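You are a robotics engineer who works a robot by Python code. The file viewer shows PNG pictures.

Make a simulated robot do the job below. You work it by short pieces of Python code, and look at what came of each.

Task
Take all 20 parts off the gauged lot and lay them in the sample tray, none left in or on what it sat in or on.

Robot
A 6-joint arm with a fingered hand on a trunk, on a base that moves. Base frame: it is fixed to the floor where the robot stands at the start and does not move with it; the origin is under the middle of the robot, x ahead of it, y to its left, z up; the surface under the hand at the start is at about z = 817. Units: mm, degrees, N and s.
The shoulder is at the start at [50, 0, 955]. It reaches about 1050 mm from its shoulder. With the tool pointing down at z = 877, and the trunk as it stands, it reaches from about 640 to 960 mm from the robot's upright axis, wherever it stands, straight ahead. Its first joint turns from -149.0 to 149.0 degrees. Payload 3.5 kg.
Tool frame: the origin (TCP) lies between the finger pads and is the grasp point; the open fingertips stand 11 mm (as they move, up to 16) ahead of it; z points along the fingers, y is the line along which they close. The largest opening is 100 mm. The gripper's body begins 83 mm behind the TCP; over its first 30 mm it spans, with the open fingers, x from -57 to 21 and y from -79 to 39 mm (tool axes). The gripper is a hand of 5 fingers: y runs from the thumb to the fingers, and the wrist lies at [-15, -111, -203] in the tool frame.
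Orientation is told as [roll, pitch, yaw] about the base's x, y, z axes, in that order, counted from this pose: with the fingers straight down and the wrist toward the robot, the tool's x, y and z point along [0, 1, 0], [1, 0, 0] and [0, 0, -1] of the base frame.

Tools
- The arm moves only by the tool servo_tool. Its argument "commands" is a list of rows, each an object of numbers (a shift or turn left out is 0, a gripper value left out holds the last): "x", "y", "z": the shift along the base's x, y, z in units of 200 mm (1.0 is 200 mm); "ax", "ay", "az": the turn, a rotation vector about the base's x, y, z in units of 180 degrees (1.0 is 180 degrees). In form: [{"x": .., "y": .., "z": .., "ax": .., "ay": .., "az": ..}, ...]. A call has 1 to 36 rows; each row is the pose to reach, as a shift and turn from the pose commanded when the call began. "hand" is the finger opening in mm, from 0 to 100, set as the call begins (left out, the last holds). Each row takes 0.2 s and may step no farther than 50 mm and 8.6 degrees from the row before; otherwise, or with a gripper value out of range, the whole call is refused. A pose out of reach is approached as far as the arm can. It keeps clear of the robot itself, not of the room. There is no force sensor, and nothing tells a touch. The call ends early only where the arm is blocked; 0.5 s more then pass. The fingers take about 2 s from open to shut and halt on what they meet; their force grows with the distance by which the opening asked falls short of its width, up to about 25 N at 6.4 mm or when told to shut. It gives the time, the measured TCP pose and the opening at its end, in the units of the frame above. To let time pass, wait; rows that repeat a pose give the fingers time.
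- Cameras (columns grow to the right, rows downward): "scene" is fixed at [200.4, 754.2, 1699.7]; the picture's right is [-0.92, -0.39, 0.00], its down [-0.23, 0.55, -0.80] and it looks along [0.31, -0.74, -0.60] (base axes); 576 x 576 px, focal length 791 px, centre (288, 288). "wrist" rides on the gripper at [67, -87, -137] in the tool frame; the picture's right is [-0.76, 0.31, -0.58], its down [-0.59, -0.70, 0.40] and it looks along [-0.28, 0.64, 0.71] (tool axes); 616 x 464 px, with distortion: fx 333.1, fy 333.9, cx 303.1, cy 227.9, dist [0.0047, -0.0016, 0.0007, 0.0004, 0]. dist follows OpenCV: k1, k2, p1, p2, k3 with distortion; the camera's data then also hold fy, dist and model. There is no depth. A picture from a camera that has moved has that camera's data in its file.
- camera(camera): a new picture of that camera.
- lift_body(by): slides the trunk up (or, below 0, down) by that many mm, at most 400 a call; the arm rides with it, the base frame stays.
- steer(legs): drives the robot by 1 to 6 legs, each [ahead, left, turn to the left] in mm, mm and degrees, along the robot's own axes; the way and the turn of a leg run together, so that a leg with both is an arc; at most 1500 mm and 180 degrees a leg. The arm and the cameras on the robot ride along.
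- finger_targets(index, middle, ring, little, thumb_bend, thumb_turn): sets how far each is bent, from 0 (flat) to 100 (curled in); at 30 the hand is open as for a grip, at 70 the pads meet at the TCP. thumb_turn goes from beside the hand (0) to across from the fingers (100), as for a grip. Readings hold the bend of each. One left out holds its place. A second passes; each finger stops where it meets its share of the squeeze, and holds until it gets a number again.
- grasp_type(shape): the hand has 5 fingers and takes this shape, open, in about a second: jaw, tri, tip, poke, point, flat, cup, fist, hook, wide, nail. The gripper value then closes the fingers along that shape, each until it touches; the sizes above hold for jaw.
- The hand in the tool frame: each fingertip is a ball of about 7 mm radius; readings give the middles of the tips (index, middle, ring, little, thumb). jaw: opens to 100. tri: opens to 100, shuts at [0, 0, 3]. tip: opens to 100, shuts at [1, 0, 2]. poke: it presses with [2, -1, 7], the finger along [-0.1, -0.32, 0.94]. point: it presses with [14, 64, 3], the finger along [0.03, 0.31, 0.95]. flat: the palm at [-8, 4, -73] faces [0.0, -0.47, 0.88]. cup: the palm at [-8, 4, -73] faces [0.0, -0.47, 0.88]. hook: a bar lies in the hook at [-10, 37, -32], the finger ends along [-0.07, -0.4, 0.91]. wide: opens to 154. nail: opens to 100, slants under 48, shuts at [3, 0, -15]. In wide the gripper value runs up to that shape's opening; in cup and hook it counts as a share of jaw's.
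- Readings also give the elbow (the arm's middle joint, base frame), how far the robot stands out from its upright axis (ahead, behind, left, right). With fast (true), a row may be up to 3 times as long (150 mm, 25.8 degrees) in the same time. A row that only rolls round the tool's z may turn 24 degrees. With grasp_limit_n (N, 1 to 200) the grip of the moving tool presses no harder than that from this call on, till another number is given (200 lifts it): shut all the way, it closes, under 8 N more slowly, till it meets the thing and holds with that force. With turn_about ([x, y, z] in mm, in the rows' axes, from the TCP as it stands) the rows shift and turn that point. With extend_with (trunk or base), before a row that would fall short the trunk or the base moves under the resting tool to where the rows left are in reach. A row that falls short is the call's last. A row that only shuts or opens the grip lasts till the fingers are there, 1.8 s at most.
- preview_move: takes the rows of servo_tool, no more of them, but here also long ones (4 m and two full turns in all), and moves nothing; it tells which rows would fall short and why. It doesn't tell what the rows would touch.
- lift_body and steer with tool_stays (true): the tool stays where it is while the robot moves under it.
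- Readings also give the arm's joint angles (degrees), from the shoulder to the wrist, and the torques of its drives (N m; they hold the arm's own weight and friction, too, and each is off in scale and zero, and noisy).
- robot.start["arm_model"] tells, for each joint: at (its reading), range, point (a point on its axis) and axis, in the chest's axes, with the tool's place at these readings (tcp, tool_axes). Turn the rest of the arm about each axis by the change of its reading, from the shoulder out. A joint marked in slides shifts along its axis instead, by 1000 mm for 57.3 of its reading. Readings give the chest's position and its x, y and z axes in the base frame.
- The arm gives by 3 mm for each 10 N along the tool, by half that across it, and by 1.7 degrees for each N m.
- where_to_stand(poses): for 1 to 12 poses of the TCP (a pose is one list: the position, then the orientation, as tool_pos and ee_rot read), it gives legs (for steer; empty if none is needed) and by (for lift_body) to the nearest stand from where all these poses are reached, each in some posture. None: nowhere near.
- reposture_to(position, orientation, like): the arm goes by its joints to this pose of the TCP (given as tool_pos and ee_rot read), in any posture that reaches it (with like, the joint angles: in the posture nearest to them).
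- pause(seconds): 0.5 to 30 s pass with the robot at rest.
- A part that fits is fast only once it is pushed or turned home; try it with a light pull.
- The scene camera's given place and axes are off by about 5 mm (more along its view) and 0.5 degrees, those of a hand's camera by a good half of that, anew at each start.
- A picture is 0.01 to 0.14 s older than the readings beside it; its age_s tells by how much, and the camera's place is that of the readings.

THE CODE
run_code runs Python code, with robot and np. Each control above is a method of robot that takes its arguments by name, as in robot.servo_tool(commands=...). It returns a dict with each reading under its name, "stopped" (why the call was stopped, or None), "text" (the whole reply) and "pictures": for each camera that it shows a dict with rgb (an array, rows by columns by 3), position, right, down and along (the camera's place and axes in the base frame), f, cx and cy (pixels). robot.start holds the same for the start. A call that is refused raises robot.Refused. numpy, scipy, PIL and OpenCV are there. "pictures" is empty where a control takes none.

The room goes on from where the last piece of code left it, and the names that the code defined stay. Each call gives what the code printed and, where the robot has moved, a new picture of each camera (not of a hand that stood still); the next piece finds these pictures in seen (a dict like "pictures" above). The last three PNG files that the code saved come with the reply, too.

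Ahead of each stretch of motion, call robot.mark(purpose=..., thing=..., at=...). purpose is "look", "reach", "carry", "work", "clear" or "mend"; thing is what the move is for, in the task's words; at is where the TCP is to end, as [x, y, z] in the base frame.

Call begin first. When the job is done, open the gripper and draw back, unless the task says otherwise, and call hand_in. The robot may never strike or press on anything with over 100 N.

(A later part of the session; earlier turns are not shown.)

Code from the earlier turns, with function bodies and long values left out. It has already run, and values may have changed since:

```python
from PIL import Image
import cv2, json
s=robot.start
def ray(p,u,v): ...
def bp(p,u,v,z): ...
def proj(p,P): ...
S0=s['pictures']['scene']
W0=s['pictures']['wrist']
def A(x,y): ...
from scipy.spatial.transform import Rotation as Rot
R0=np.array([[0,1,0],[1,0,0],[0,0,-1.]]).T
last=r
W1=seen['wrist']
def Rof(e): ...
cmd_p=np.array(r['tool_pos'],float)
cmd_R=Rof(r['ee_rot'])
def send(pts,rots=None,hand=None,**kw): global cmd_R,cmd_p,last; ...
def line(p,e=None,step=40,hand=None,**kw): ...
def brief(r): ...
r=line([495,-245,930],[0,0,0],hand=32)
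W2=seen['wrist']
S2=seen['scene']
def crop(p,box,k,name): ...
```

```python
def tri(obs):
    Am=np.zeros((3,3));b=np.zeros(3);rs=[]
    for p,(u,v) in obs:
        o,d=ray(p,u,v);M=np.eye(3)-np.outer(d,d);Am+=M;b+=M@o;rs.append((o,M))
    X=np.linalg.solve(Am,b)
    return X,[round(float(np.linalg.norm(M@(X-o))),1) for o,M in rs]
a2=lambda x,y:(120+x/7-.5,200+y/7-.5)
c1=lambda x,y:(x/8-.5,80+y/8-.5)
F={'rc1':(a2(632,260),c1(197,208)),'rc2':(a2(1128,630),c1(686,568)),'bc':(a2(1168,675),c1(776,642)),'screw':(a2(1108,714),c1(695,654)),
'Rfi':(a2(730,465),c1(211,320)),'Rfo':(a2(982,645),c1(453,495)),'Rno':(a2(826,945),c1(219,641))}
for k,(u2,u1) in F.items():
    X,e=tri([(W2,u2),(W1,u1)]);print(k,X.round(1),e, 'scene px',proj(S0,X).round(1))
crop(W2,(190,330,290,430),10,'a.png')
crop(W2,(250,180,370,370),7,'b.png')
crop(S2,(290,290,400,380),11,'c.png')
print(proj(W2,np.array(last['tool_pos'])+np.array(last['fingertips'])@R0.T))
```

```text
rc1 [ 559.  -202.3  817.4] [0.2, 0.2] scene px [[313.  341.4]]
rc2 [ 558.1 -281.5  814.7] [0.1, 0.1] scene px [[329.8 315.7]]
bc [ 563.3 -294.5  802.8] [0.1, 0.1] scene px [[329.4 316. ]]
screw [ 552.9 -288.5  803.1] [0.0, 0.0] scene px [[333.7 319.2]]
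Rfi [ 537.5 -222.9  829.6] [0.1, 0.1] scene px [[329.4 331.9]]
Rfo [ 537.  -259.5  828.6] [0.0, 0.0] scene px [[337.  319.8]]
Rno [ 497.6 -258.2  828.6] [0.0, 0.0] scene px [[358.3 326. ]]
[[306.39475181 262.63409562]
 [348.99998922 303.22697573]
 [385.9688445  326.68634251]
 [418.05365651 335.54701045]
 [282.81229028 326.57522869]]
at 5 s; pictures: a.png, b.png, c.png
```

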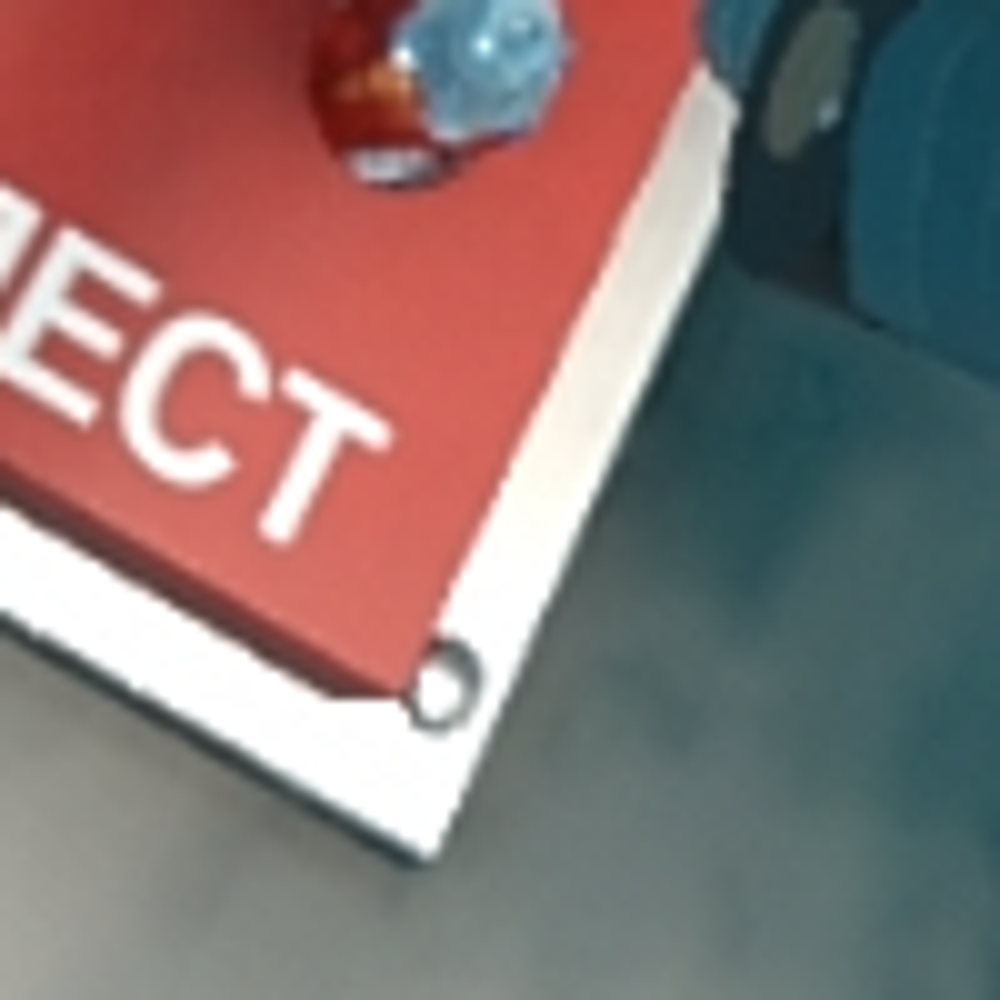

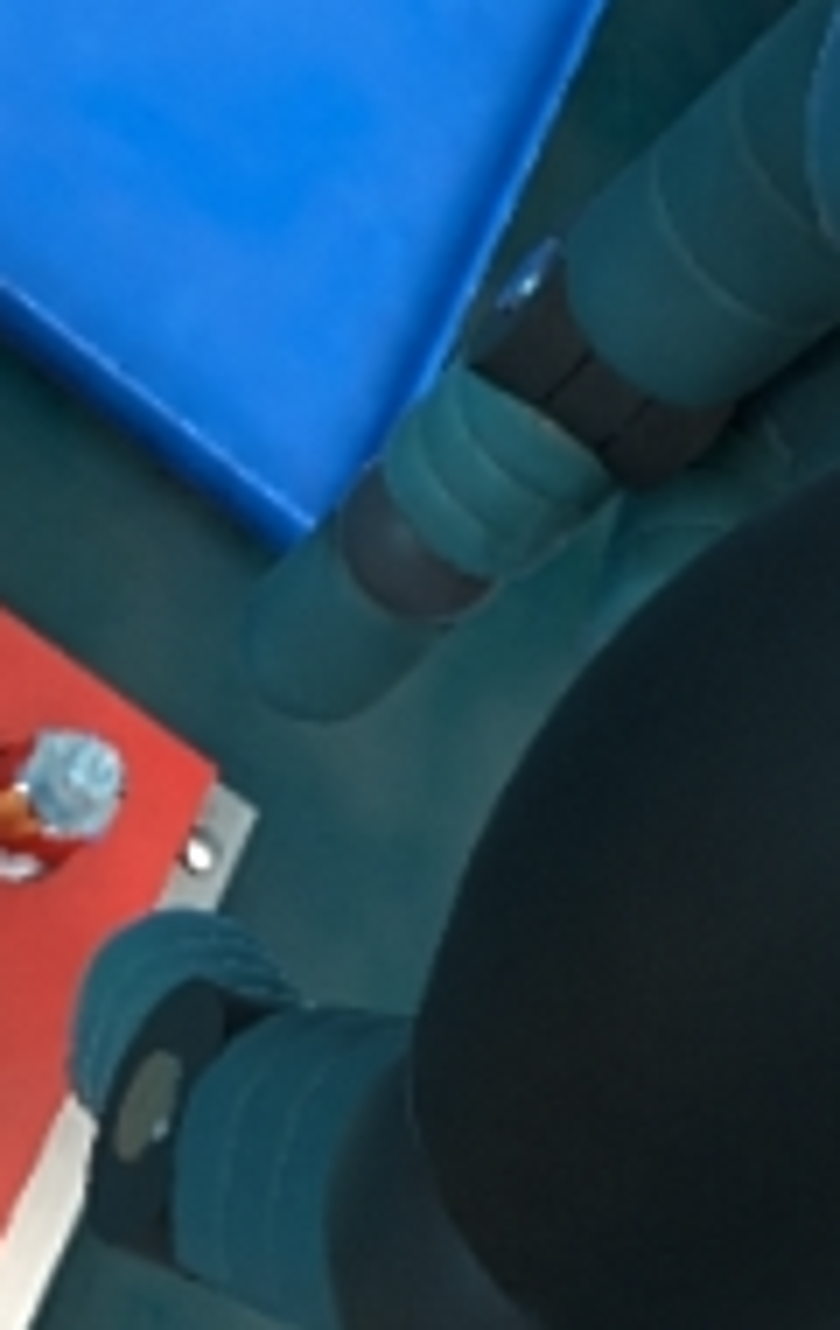

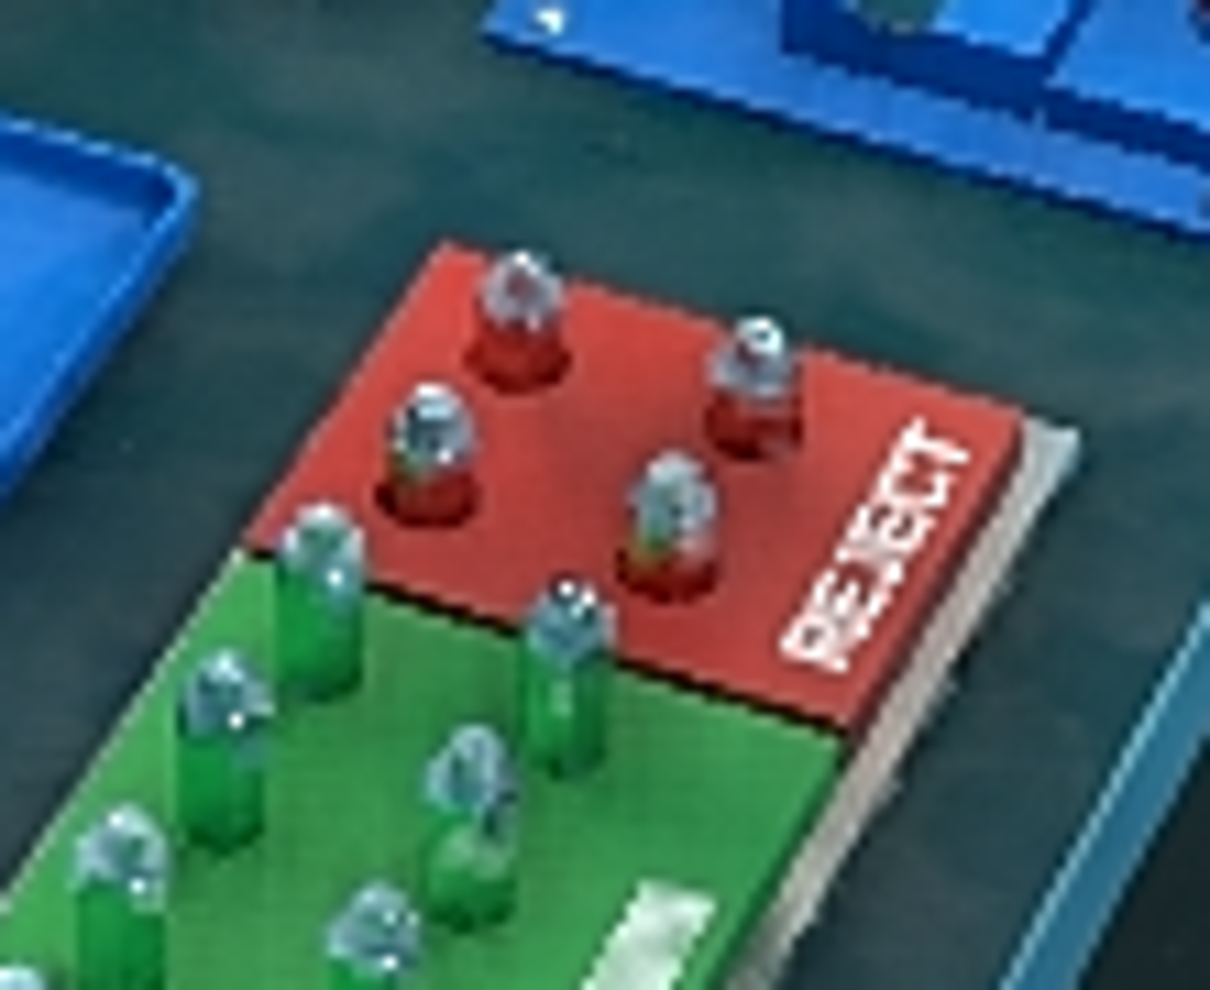

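```python
def tips_world(r):
    return np.array(r['tool_pos'])+ (Rof(r['ee_rot']).as_matrix()@R0@np.array(r['fingertips']).T).T
def overlay(p,box,k,name,circ=(),pts=(),gamma=0.6):
    I=Image.fromarray((255*(p['rgb']/255.)**gamma).astype(np.uint8)).crop(box); I=np.array(I.resize((I.width*k,I.height*k),Image.BICUBIC))
    off=0.5 if 'dist' in p else 0
    for P,rad in circ:
        o=np.array(p['position']);d=(P-o)/np.linalg.norm(P-o);e1=np.cross(d,[0,0,1]);e1/=np.linalg.norm(e1);e2=np.cross(d,e1)
        th=np.linspace(0,2*np.pi,40);q=(proj(p,P+rad*(np.outer(np.cos(th),e1)+np.outer(np.sin(th),e2)))+off-box[:2])*k
        cv2.polylines(I,[q.astype(np.int32)],True,(255,255,0),1)
    for P in pts:
        q=(proj(p,P)[0]+off-box[:2])*k;cv2.drawMarker(I,(int(q[0]),int(q[1])),(255,0,255),0,12,1)
    Image.fromarray(I).save(name)
overlay(W0,(200,160,420,464),4,'a.png',[(P,7) for P in tips_world(s)])
overlay(W2,(230,190,400,400),6,'b.png',[(P,7) for P in tips_world(last)])
overlay(S2,(325,215,425,305),11,'c.png',[(P,7) for P in tips_world(last)])
```

```text
at 5 s; pictures: a.png, b.png, c.png
```

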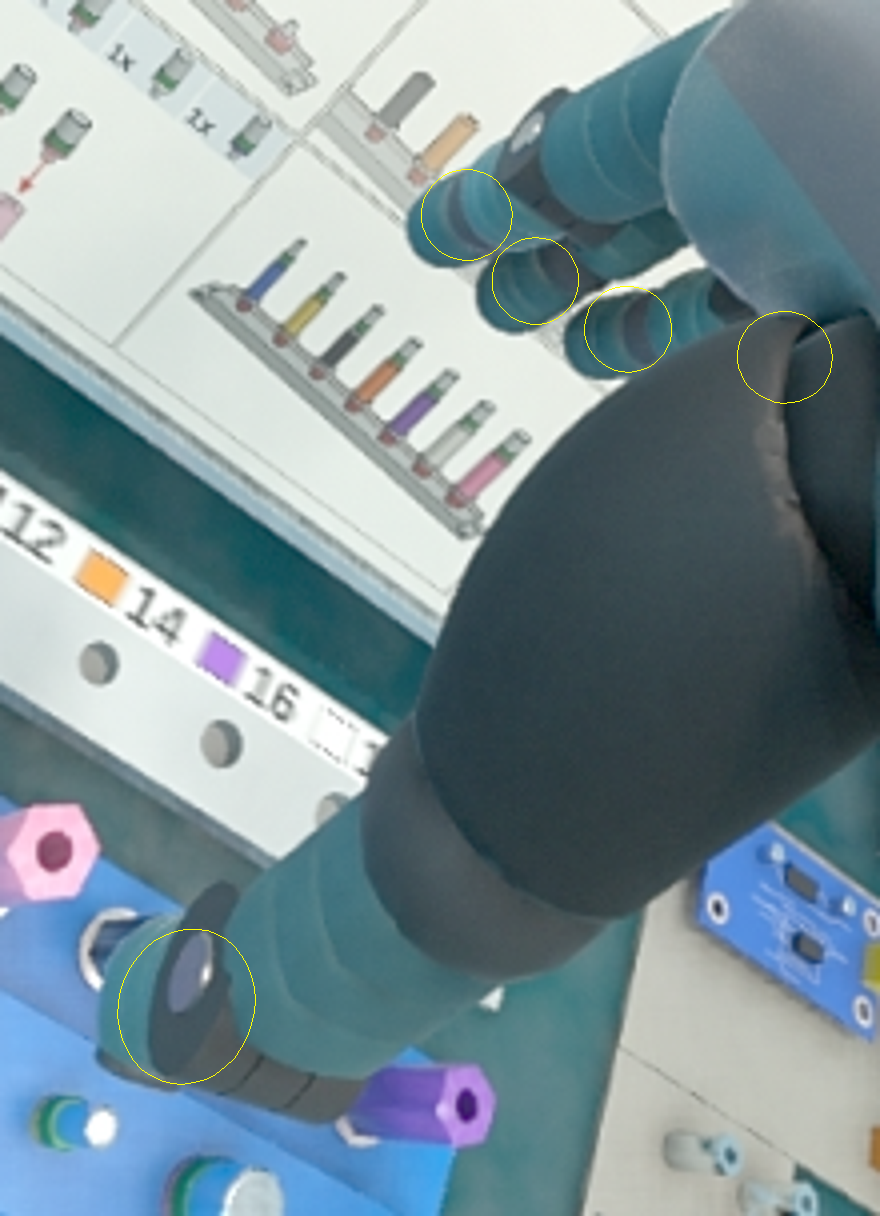

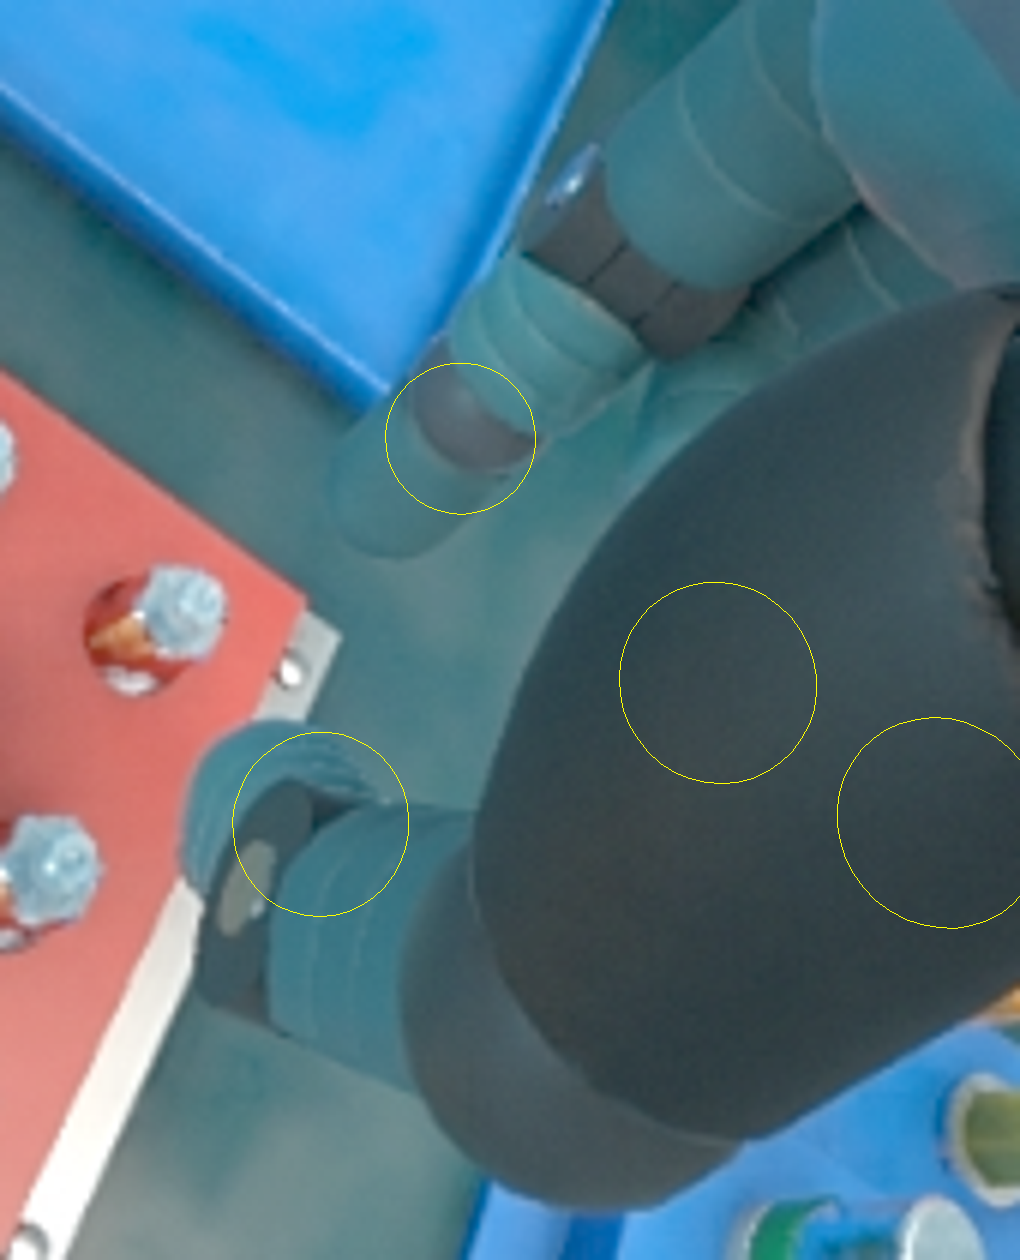

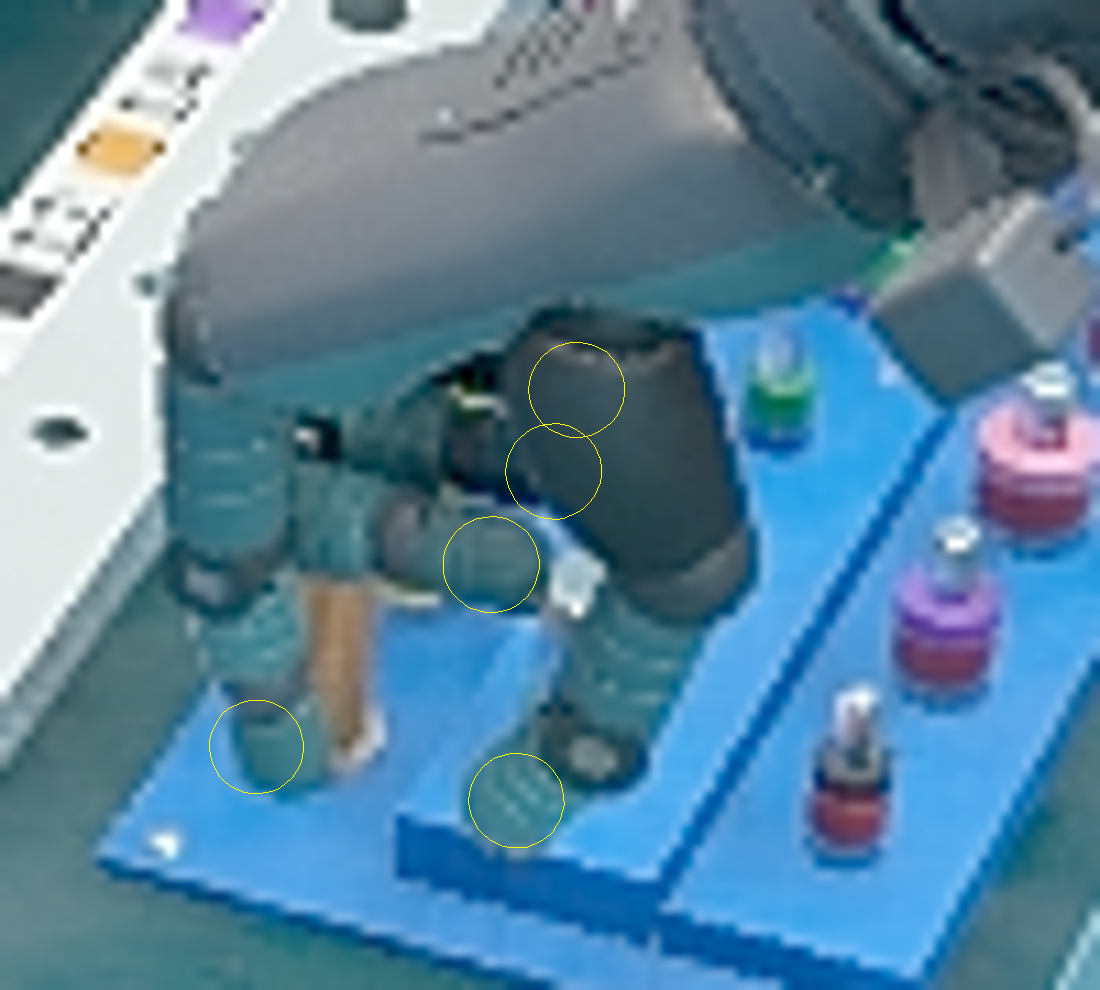

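```python
from scipy.optimize import least_squares
def corr(p,q):
    Rm=np.stack([p['right'],p['down'],p['along']],1)
    U,_,Vt=np.linalg.svd(Rm);Rm=U@Vt
    p2=dict(p);p2['position']=np.array(p['position'])+Rm@q[:3]
    Rn=Rm@Rot.from_rotvec(q[3:6],degrees=True).as_matrix()
    p2['right'],p2['down'],p2['along']=Rn.T
    return p2
sc=lambda x,y:(290+x/11,290+y/11)
a3=lambda x,y:(190+x/10-.5,330+y/10-.5)
b2=lambda x,y:(10+x/7-.5,100+y/7-.5)
cams={'S':S2,'W1':W1,'W2':W2}
OBS={
'rc1':dict(W2=a2(632,260),W1=c1(197,208),S=sc(243,543)),
'rc2':dict(W2=a2(1128,630),W1=c1(686,568),S=sc(445,240)),
'rc3':dict(W2=a3(405,695),W1=c1(133,960),S=sc(1025,410)),
'rc4':dict(W2=a2(95,1000),S=sc(850,722)),
'bcf':dict(W2=a2(1168,675),W1=c1(776,642)),
'bcn':dict(W2=a3(433,857),W1=c1(190,1083),S=sc(1080,432)),
'scf':dict(W2=a2(1108,714),W1=c1(695,654)),
'scn':dict(W2=a3(440,685),W1=c1(215,1007)),
'Rfi':dict(W2=a2(730,465),W1=c1(211,320),S=sc(432,440)),
'Rfo':dict(W2=a2(982,645),W1=c1(453,495),S=sc(520,295)),
'Rno':dict(W2=a2(826,945),W1=c1(219,641),S=sc(753,362)),
'Rni':dict(W2=a2(544,757),S=sc(674,503)),
'Gf8':dict(W2=a2(441,197),S=sc(322,545)),
'Gn8':dict(W2=a2(207,480),S=sc(570,625)),
'Gf7':dict(W2=b2(907,678),S=sc(225,692)),
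'Gn7':dict(W2=b2(624,948),S=sc(470,770)),
'Gf6':dict(W2=b2(580,437),S=sc(122,850)),
'Gn6':dict(W2=b2(242,697),S=sc(373,925)),
'Gf5':dict(W2=b2(224,174),S=A(548,556)),
}
def BA(verbose=True):
    keys=list(OBS)
    X0=np.array([tri([(cams[c],uv) for c,uv in OBS[k].items()])[0] for k in keys])
    def res(x):
        qw,qs=x[:6],x[6:12];X=x[12:].reshape(-1,3)
        cc={c:corr(p,qs if c=='S' else qw) for c,p in cams.items()}
        out=[qw[:3]/2,qw[3:]/.25,qs[:3]/[4,4,8],qs[3:]/.4]
        for k,P in zip(keys,X):
            for c,uv in OBS[k].items(): out.append((proj(cc[c],P)[0]-uv)/0.5)
        zs=dict(zip(keys,X[:,2]))
        for grp in ('rc','bc','sc','R','G'):
            z=np.array([v for k,v in zs.items() if k.startswith(grp)])
            if len(z)>1: out.append((z-z.mean())/0.3)
        return np.concatenate(out)
    sol=least_squares(res,np.r_[np.zeros(12),X0.ravel()],loss='soft_l1')
    C=np.linalg.inv(sol.jac.T@sol.jac);sd=np.sqrt(np.diag(C))
    X=dict(zip(keys,sol.x[12:].reshape(-1,3)))
    if verbose:
        print('qw',sol.x[:6].round(2),sd[:6].round(2),'qs',sol.x[6:12].round(2),'cost',sol.cost)
        for i,k in enumerate(keys): print(k,X[k].round(1),sd[12+3*i:15+3*i].round(1))
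    return sol.x[:6],sol.x[6:12],X
qw,qs,XX=BA()
```

```text
qw [ 0.12 -0.43 -0.12 -0.6   0.28  0.02] [1.96 2.02 1.98 0.29 0.19 0.13] qs [ 1.35  0.86  4.68 -0.22 -0.03 -0.01] cost 8.228203758416868
rc1 [ 561.2 -205.3  811.7] [2.5 2.4 2.5]
rc2 [ 558.2 -285.7  811.7] [2.6 2.5 2.5]
rc3 [ 459.4 -282.3  811.7] [2.5 2.5 2.5]
rc4 [ 461.8 -202.2  811.7] [2.3 2.3 2.5]
bcf [ 563.4 -298.9  799.4] [2.7 2.6 2.4]
bcn [ 453.3 -294.7  799.3] [2.5 2.5 2.4]
scf [ 552.9 -292.7  799.8] [2.7 2.5 2.4]
scn [ 463.7 -289.5  799.9] [2.5 2.5 2.4]
Rfi [ 538.6 -226.1  824.9] [2.4 2.4 2.5]
Rfo [ 537.6 -263.3  824.9] [2.5 2.4 2.5]
Rno [ 497.7 -261.6  824.9] [2.4 2.4 2.5]
Rni [ 498.8 -224.8  824.9] [2.4 2.3 2.5]
Gf8 [ 540.  -182.7  835.6] [2.4 2.2 2.4]
Gn8 [ 500.5 -181.2  835.6] [2.3 2.2 2.4]
Gf7 [ 541.  -145.9  835.6] [2.3 2.2 2.4]
Gn7 [ 501.6 -144.3  835.6] [2.2 2.1 2.4]
Gf6 [ 542.5 -109.1  835.6] [2.3 2.1 2.4]
Gn6 [ 502.6 -108.   835.6] [2.2 2.1 2.4]
Gf5 [544.1 -72.2 835.5] [2.2 2.1 2.4]
at 5 s; pictures: none, as the robot has not moved
```

```python
Sc=corr(S2,qs);W2c=corr(W2,qw);W1c=corr(W1,qw)
tops={'Gf1':(287,948),'Gf2':(356,842),'Gf3':(423,742),'Gf4':(487,645),'Gf5':(548,556),'Gn1':(440,1003),'Gn2':(506,894),'Gn3':(569,790),'Gn4':(631,694),'Gn5':(688,600)}
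for k,v in tops.items(): print(k,bp(Sc,*A(*v),835.6).round(1))
crop(W2,(290,110,370,190),10,'a.png')
crop(W1,(85,55,215,155),8,'b.png')
crop(S2,(70,265,320,475),5,'c.png')
for a,b in [((140,690),(346,703)),((128,170),(320,190))]:
    print('hex width',np.linalg.norm(bp(W2c,*b2(*a),835.6)-bp(W2c,*b2(*b),835.6)))
print('hex',np.linalg.norm(bp(W2c,*a2(125,490),835.6)-bp(W2c,*a2(287,480),835.6)))
print('pocket',np.linalg.norm(bp(W2c,*a2(422,775),811.7)-bp(W2c,*a2(565,800),811.7)))
```

```text
Gf1 [548.9  75.4 835.6]
Gf2 [547.8  38.6 835.6]
Gf3 [546.4   1.9 835.6]
Gf4 [545.1 -35.1 835.6]
Gf5 [543.3 -70.9 835.6]
Gn1 [508.8  76.7 835.6]
Gn2 [507.8  39.7 835.6]
Gn3 [506.9   2.7 835.6]
Gn4 [505.  -33.4 835.6]
Gn5 [504.1 -70.  835.6]
hex width 14.152129928920102
hex width 14.209644454978598
hex 14.485693572624731
pocket 15.673750022107383
at 5 s; pictures: a.png, b.png, c.png
```

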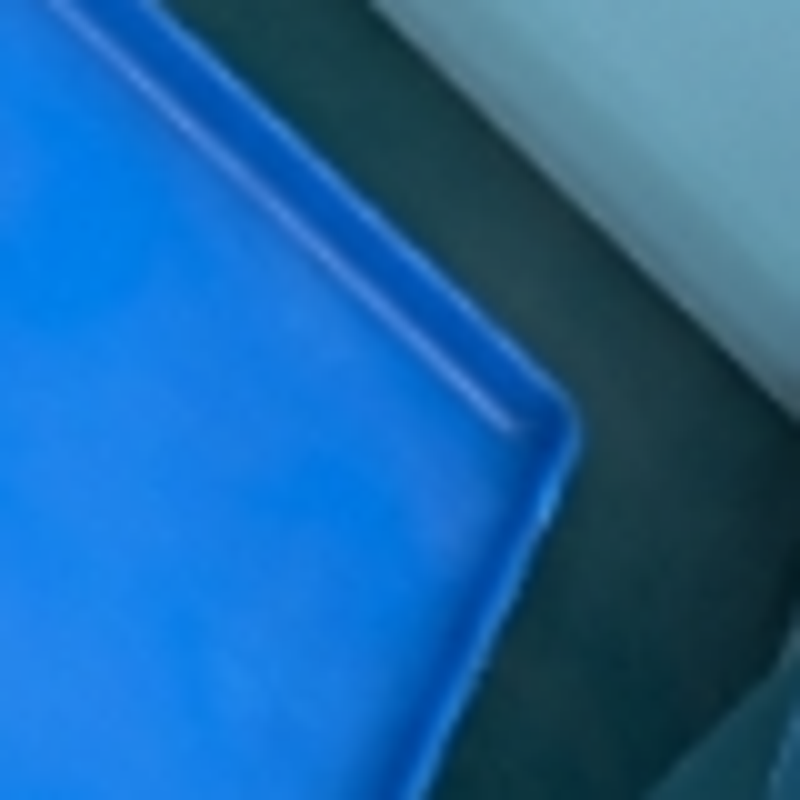

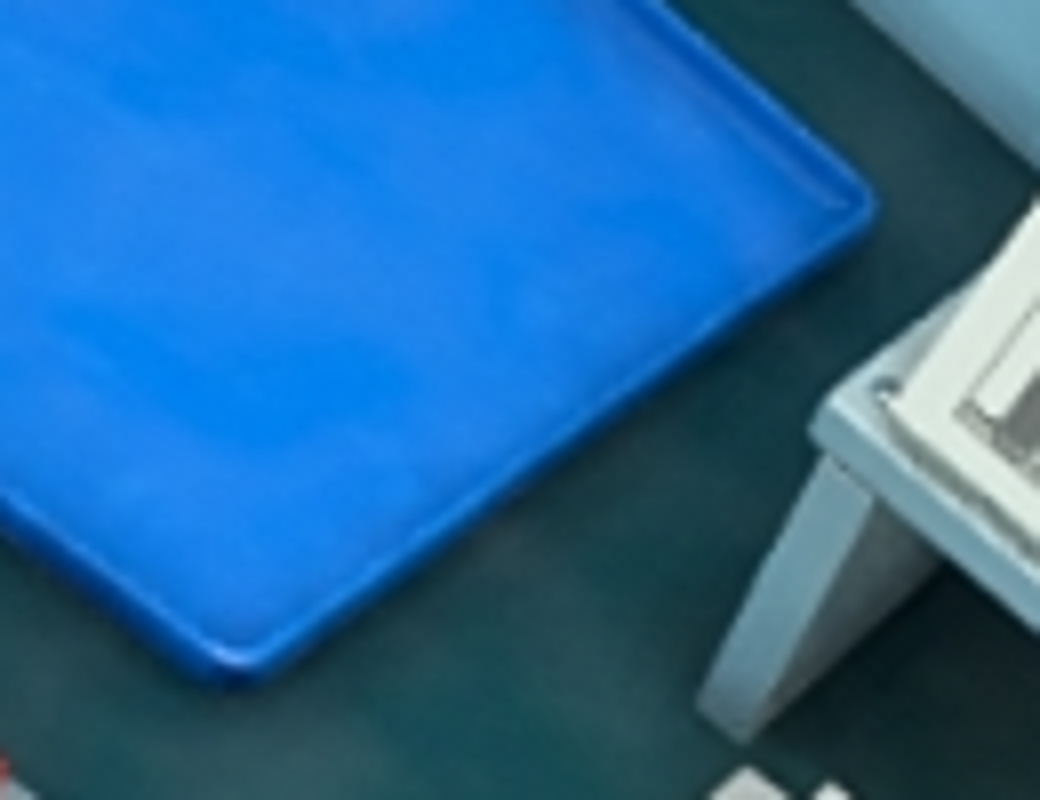

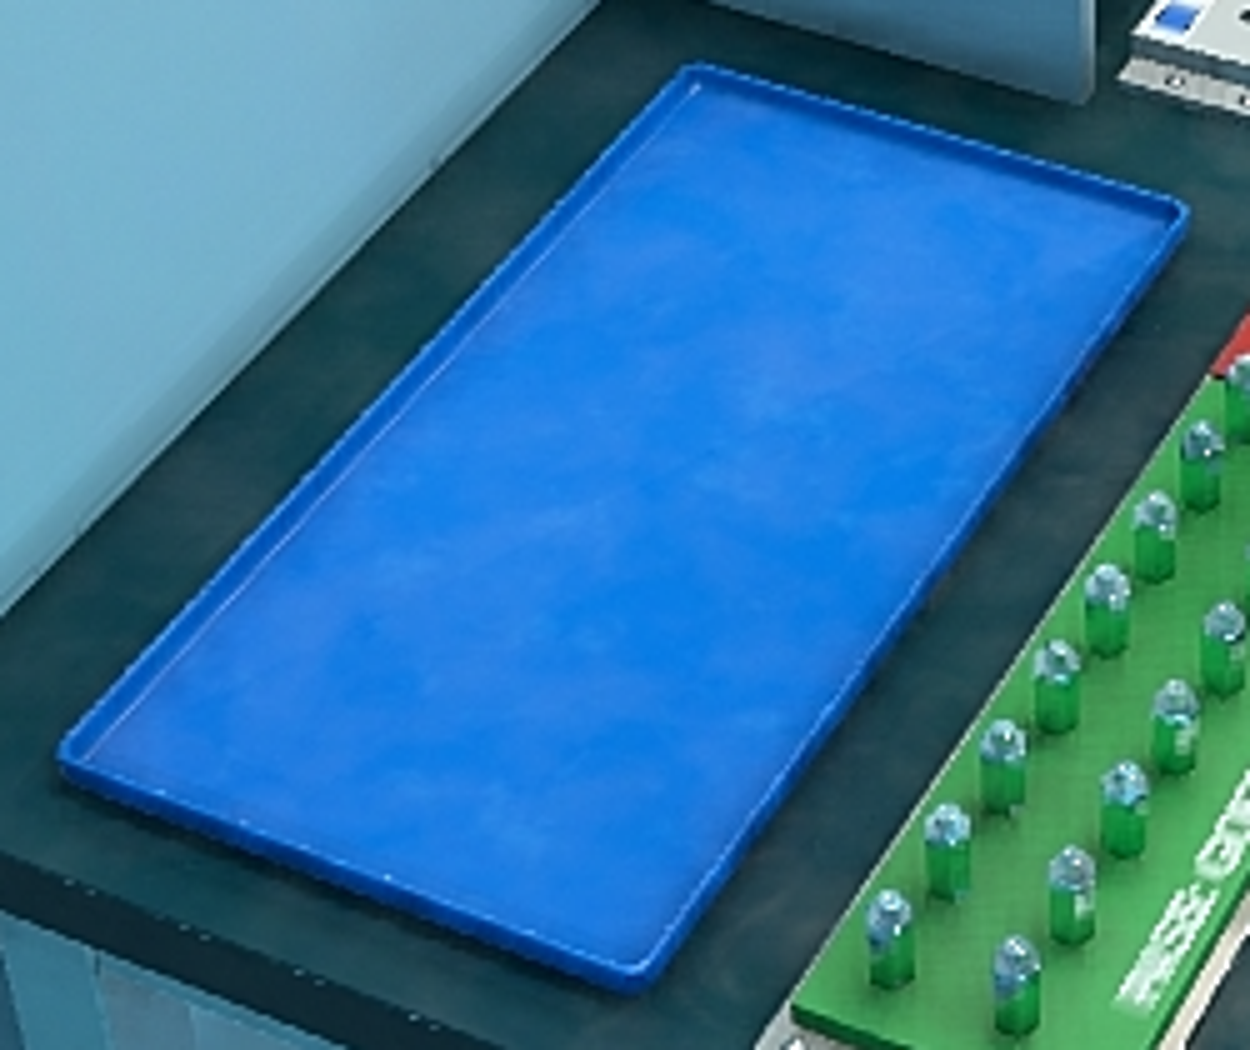

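```python
s5=lambda x,y:(70+x/5,265+y/5)
w1=lambda x,y:(85+x/8-.5,55+y/8-.5)
w2=lambda x,y:(290+x/10-.5,110+y/10-.5)
print('far rim',tri([(Sc,s5(692,64)),(W1c,w1(874,203)),(W2c,w2(578,415))]))
print('far floor',tri([(Sc,s5(699,87)),(W1c,w1(842,208)),(W2c,w2(520,432))]))
print('near rim',tri([(Sc,s5(1185,206)),(W1c,w1(235,662))]))
print('leg',tri([(Sc,s5(1087,102)),(W1c,w1(700,712))]))
print('shelf corner',tri([(Sc,(288.5,245)),(W1c,w1(830,400))]))
for v in [(60,752),(642,972)]: print(bp(Sc,*s5(*v),809))
robot.mark(purpose="reach",thing="first part on the red field of the gauged lot",at=[497.7,-261.6,827])
r=line([497,-262,853],[0,0,-0.3],hand=30,step=26);brief(r)
```

```text
far rim (array([ 809.4512783 , -300.27190376,  804.54288803]), [0.8, 1.4, 0.5])
far floor (array([ 805.03499172, -295.41916912,  799.33412438]), [0.2, 0.1, 0.2])
near rim (array([ 605.4272044 , -292.54474456,  805.37285533]), [0.3, 0.3])
leg (array([ 667.86024012, -348.5616113 ,  795.34609853]), [0.1, 0.1])
shelf corner (array([ 663.61076744, -345.33574113,  889.53673672]), [1.2, 1.2])
[821.10197655  94.62730763 809.        ]
[616.13529217 101.83115291 809.        ]
t 6.2 pos [498.4, -259.9, 851.4] rot [0.1, -0.1, -0.2] gap 31.8 tips [0.4, 22.4, 3.4] [0.1, -22.9, 3.3] stopped None
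at 6 s; pictures: scene, wrist
```

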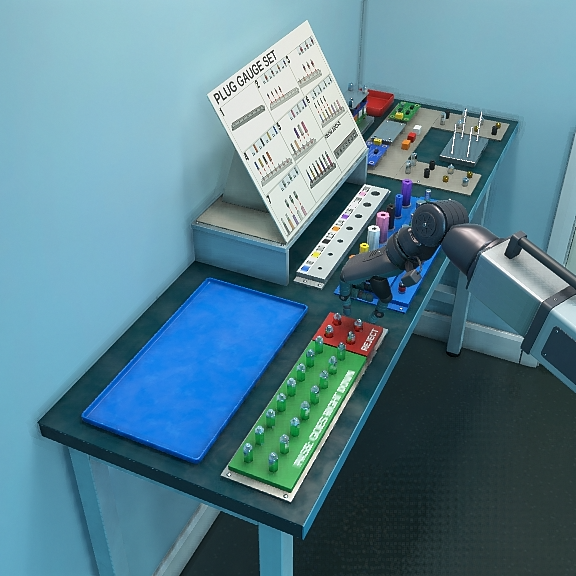

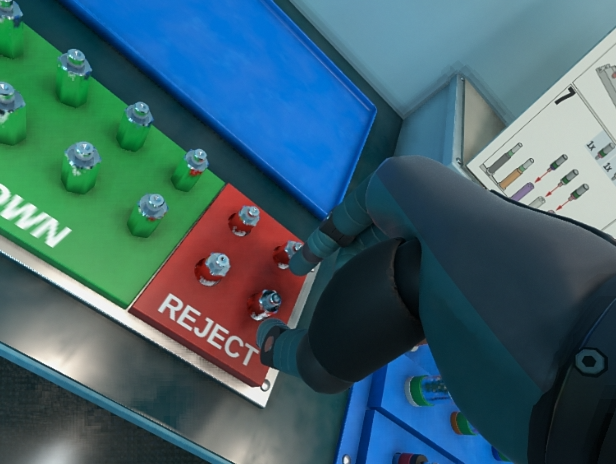

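```python
W3=seen['wrist'];S3=seen['scene'];print({a:b for a,b in W3.items() if a!='rgb'});print(last['text'])
W3c=corr(W3,qw)
overlay(W3c,(180,190,340,410),6,'a.png',[(P,7) for P in tips_world(last)],list(XX.values()),gamma=.8)
overlay(W3c,(0,40,230,330),5,'b.png',[],list(XX.values()),gamma=.8)
overlay(corr(S3,qs),(315,265,405,350),12,'c.png',[(P,7) for P in tips_world(last)],list(XX.values()))
```

```text
{'position': array([ 411.4, -195.2,  988.7]), 'right': array([ 0.3038, -0.759 ,  0.5759]), 'down': array([-0.7039, -0.5862, -0.4012]), 'along': array([ 0.6421, -0.2835, -0.7124]), 'f': 333.1, 'cx': 303.1, 'cy': 227.9, 'fy': 333.9, 'dist': array([ 0.0047, -0.0016,  0.0007,  0.0004,  0.    ]), 'model': 'radial', 'age_s': 0.044}
t: 6.2
tool_pos: [498.4, -259.9, 851.4]
ee_rot: [0.1, -0.1, -0.2]
finger_gap: 31.8
shape: tip
bend: [56.0, 91.0, 93.0, 96.0, 58.0, 100.0]
fingertips: [[0.4, 22.4, 3.4], [-8.6, -11.7, -32.4], [-23.7, -16.2, -40.6], [-33.0, -15.6, -48.8], [0.1, -22.9, 3.3]]
joint angles: [29.2, 99.9, 0.0, 5.7, 18.3, -67.5, -30.8]
joint torques: [-1.68, 17.59, 0.13, 4.99, 0.28, 0.66, -0.01]
elbow: [302.4, -230.4, 1038.8]
joints allow a turn about the tool's z of: [130.0, -40.0]
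trunk travel left (down, up): [-450.0, 260.0]
robot x, y, heading: [-163.9, 0.1, 0.2]
stands out: [700.0, 331.0, 310.0, 329.0]
chest position: [-161.9, 0.5, 955.1]
chest axes: [[1.0, 0.005, 0.0007], [-0.005, 1.0, 0.0], [-0.0007, 0.0, 1.0]]
at 6 s; pictures: a.png, b.png, c.png
```

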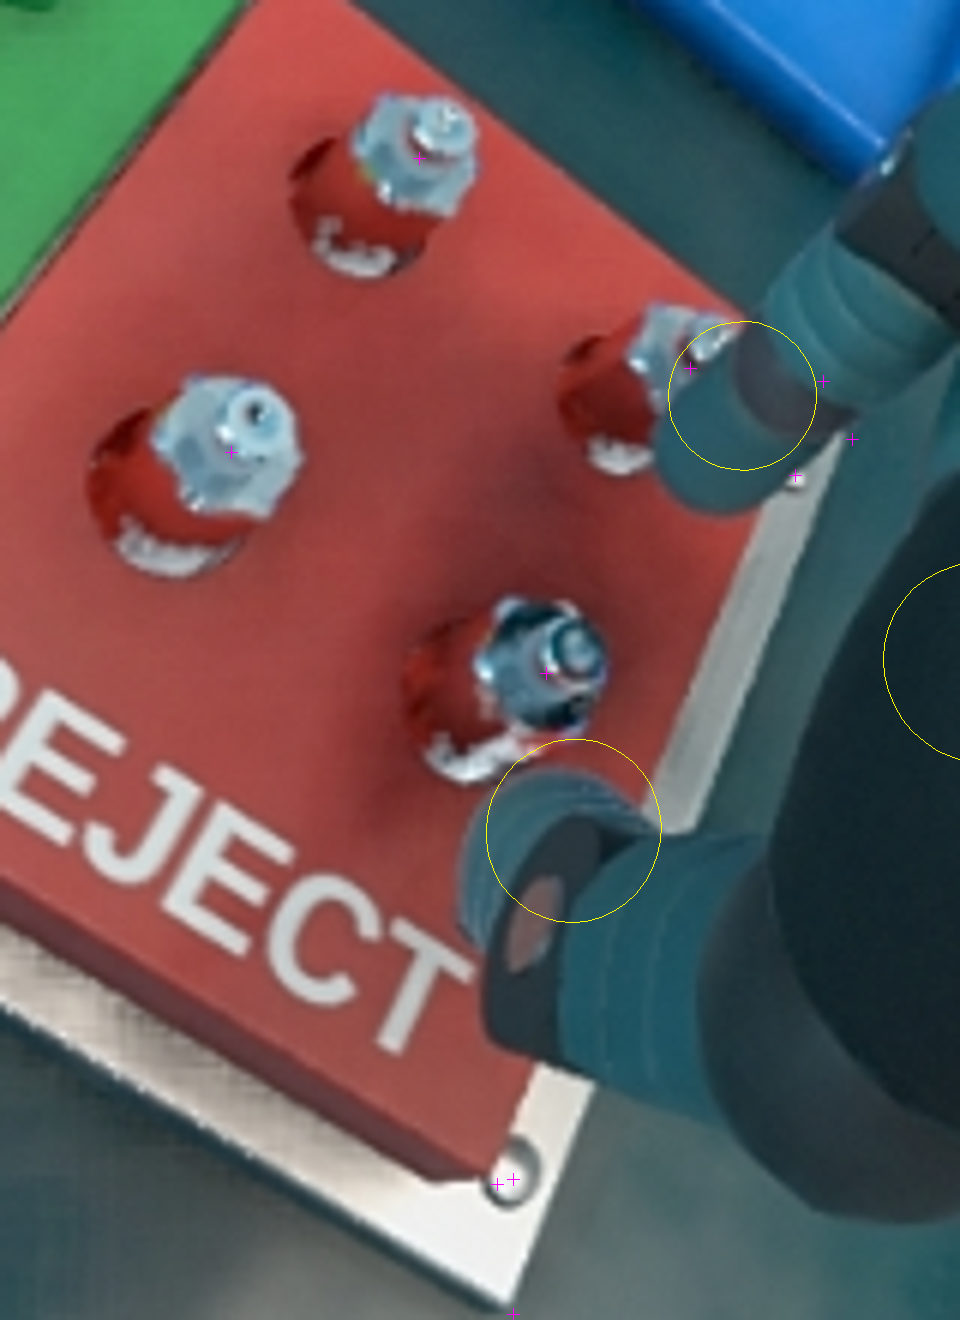

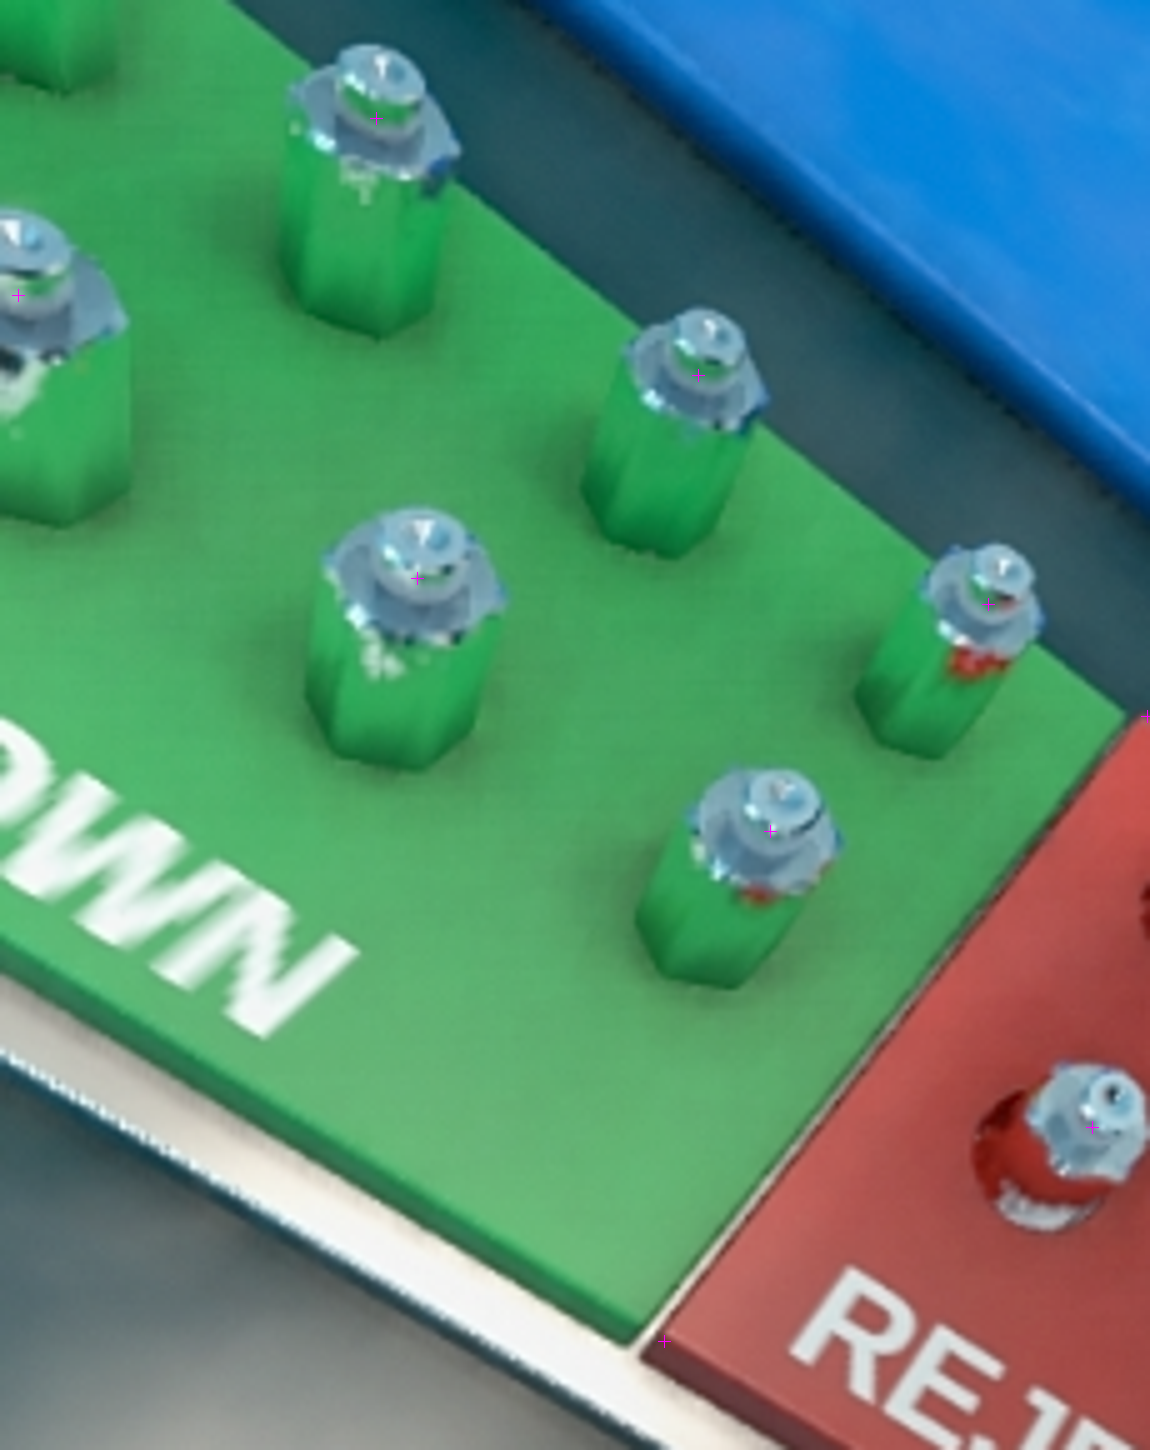

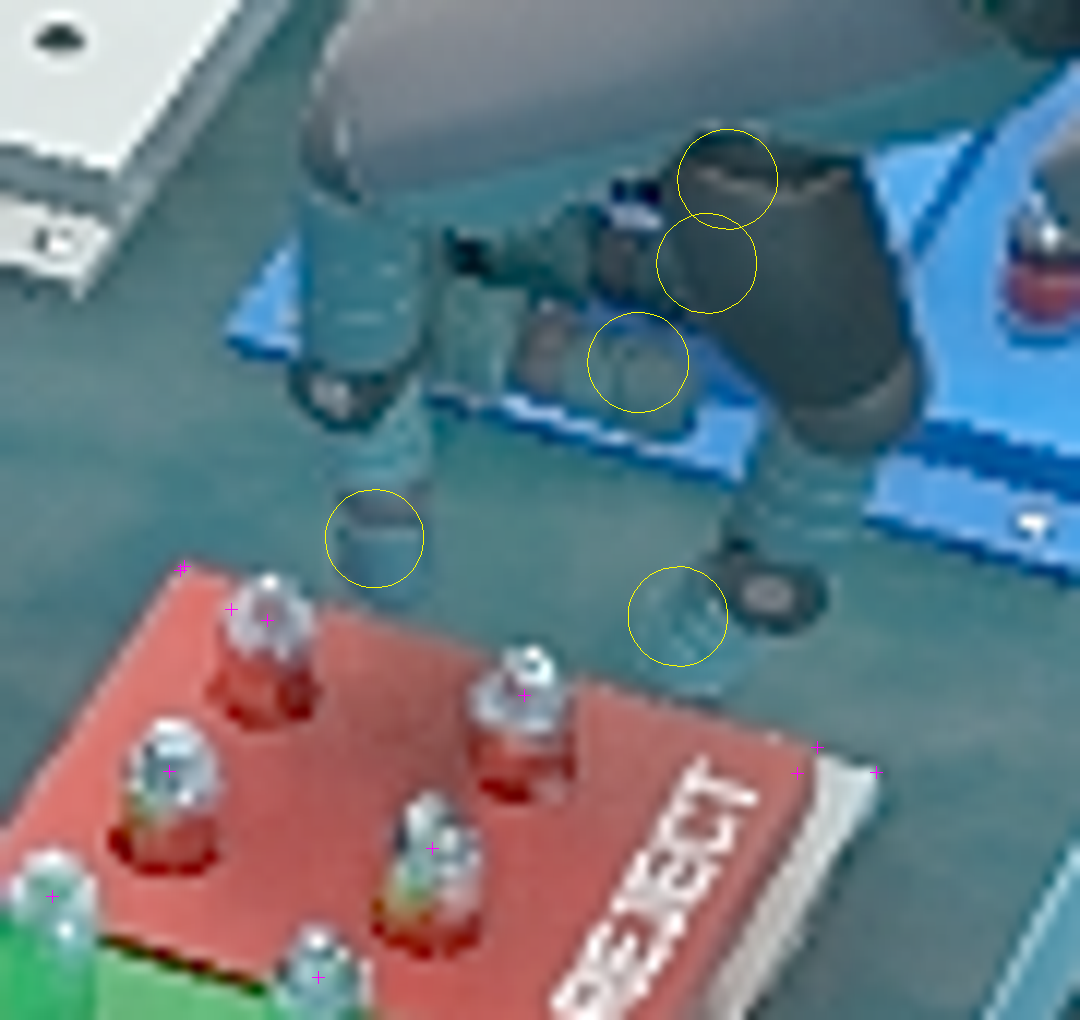

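```python
d3=lambda x,y:(x/5-.5,40+y/5-.5)
e3=lambda x,y:(180+x/6-.5,190+y/6-.5)
def hexang(cam,pts,z):
    P=np.array([bp(cam,*u,z)[:2] for u in pts])
    d=np.diff(P,axis=0);a=np.degrees(np.arctan2(d[:,1],d[:,0]))+90
    return ((a+30)%60-30).round(0),np.linalg.norm(d,axis=1).round(1)
for k,v in dict(Gn8=[(638,915),(665,975),(735,988)],Gn7=[(305,690),(335,755),(415,770),(475,735)],Gf8=[(857,690),(888,745),(937,758)],Gf7=[(583,490),(605,540),(675,557),(715,520)],Gf6=[(282,250),(300,305),(380,337),(432,305)]).items():
    print(k,hexang(W3c,[d3(*u) for u in v],811))
cams['W3']=W3
for k,v in dict(Rfi=e3(417,154),Rni=e3(226,447),Rno=e3(542,667),rc3=e3(490,1180),bcn=e3(510,1305),scn=e3(511,1172),scf=e3(793,478),Gn8=d3(767,830),Gf8=d3(985,601),Gn7=d3(416,578),Gf7=d3(696,373),Gf6=d3(374,116),rc1=d3(1144,714),rc4=d3(664,1335)).items(): OBS[k]['W3']=v
qw,qs,XX=BA()
def topview(cam,c,z,half=14,k=14):
    n=2*half*k;g=(np.arange(n)+.5)/k-half
    X,Y=np.meshgrid(c[0]-g,c[1]-g,indexing='ij')
    q=proj(cam,np.stack([X.ravel(),Y.ravel(),np.full(X.size,z)],1)).reshape(n,n,2).astype(np.float32)
    return cv2.remap(cam['rgb'],q[...,0],q[...,1],cv2.INTER_CUBIC)
W3c=corr(W3,qw);W2c=corr(W2,qw)
ks=['Rno','Rfo','Rni','Rfi']
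Image.fromarray(np.vstack([np.hstack([topview(c,XX[k],XX[k][2],12) for k in kk]) for c,kk in ((W3c,ks),(W2c,ks),(W3c,['Gn8','Gf8','Gn7','Gf7']))])).save('a.png')
```

```text
Gn8 (array([26., 26.]), array([7.1, 6.9]))
Gn7 (array([27., 29., 19.]), array([7.4, 6.7, 7. ]))
Gf8 (array([30., 26.]), array([7.8, 5.9]))
Gf7 (array([ 25., -29., -30.]), array([6.7, 7.3, 7.8]))
Gf6 (array([21., 22., 29.]), array([7.2, 7.4, 7.8]))
qw [ 0.31 -0.66 -0.13 -0.47  0.13  0.09] [1.99 2.09 1.98 0.1  0.07 0.06] qs [ 1.27  1.01  6.86 -0.22 -0.05 -0.01] cost 14.85396233382936
rc1 [ 560.9 -203.9  812.8] [2.2 2.1 2.1]
rc2 [ 558.2 -284.2  812.8] [2.2 2.2 2.1]
rc3 [ 459.7 -280.5  812.7] [2.1 2.1 2.1]
rc4 [ 462.3 -201.1  812.7] [2.1 2.1 2.1]
bcf [ 563.4 -297.3  800.4] [2.2 2.2 2.2]
bcn [ 453.8 -293.   800.4] [2.1 2.1 2.2]
scf [ 552.6 -291.1  800.8] [2.2 2.1 2.1]
scn [ 464.2 -287.8  800.8] [2.1 2.1 2.1]
Rfi [ 538.5 -224.8  826.1] [2.1 2.1 2.1]
Rfo [ 537.4 -261.8  826.1] [2.1 2.1 2.1]
Rno [ 497.9 -260.   826.1] [2.1 2.1 2.1]
Rni [ 498.8 -223.4  826.1] [2.1 2.1 2.1]
Gf8 [ 540.1 -181.6  836.3] [2.1 2.1 2.1]
Gn8 [ 500.5 -180.3  836.3] [2.1 2.1 2.1]
Gf7 [ 541.1 -144.9  836.3] [2.1 2.1 2.1]
Gn7 [ 501.7 -143.6  836.3] [2.1 2.  2.1]
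Gf6 [ 542.6 -108.2  836.3] [2.1 2.1 2.1]
Gn6 [ 502.7 -107.2  836.3] [2.1 2.1 2.1]
Gf5 [544.2 -71.3 836.2] [2.1 2.1 2.1]
at 6 s; pictures: a.png
```

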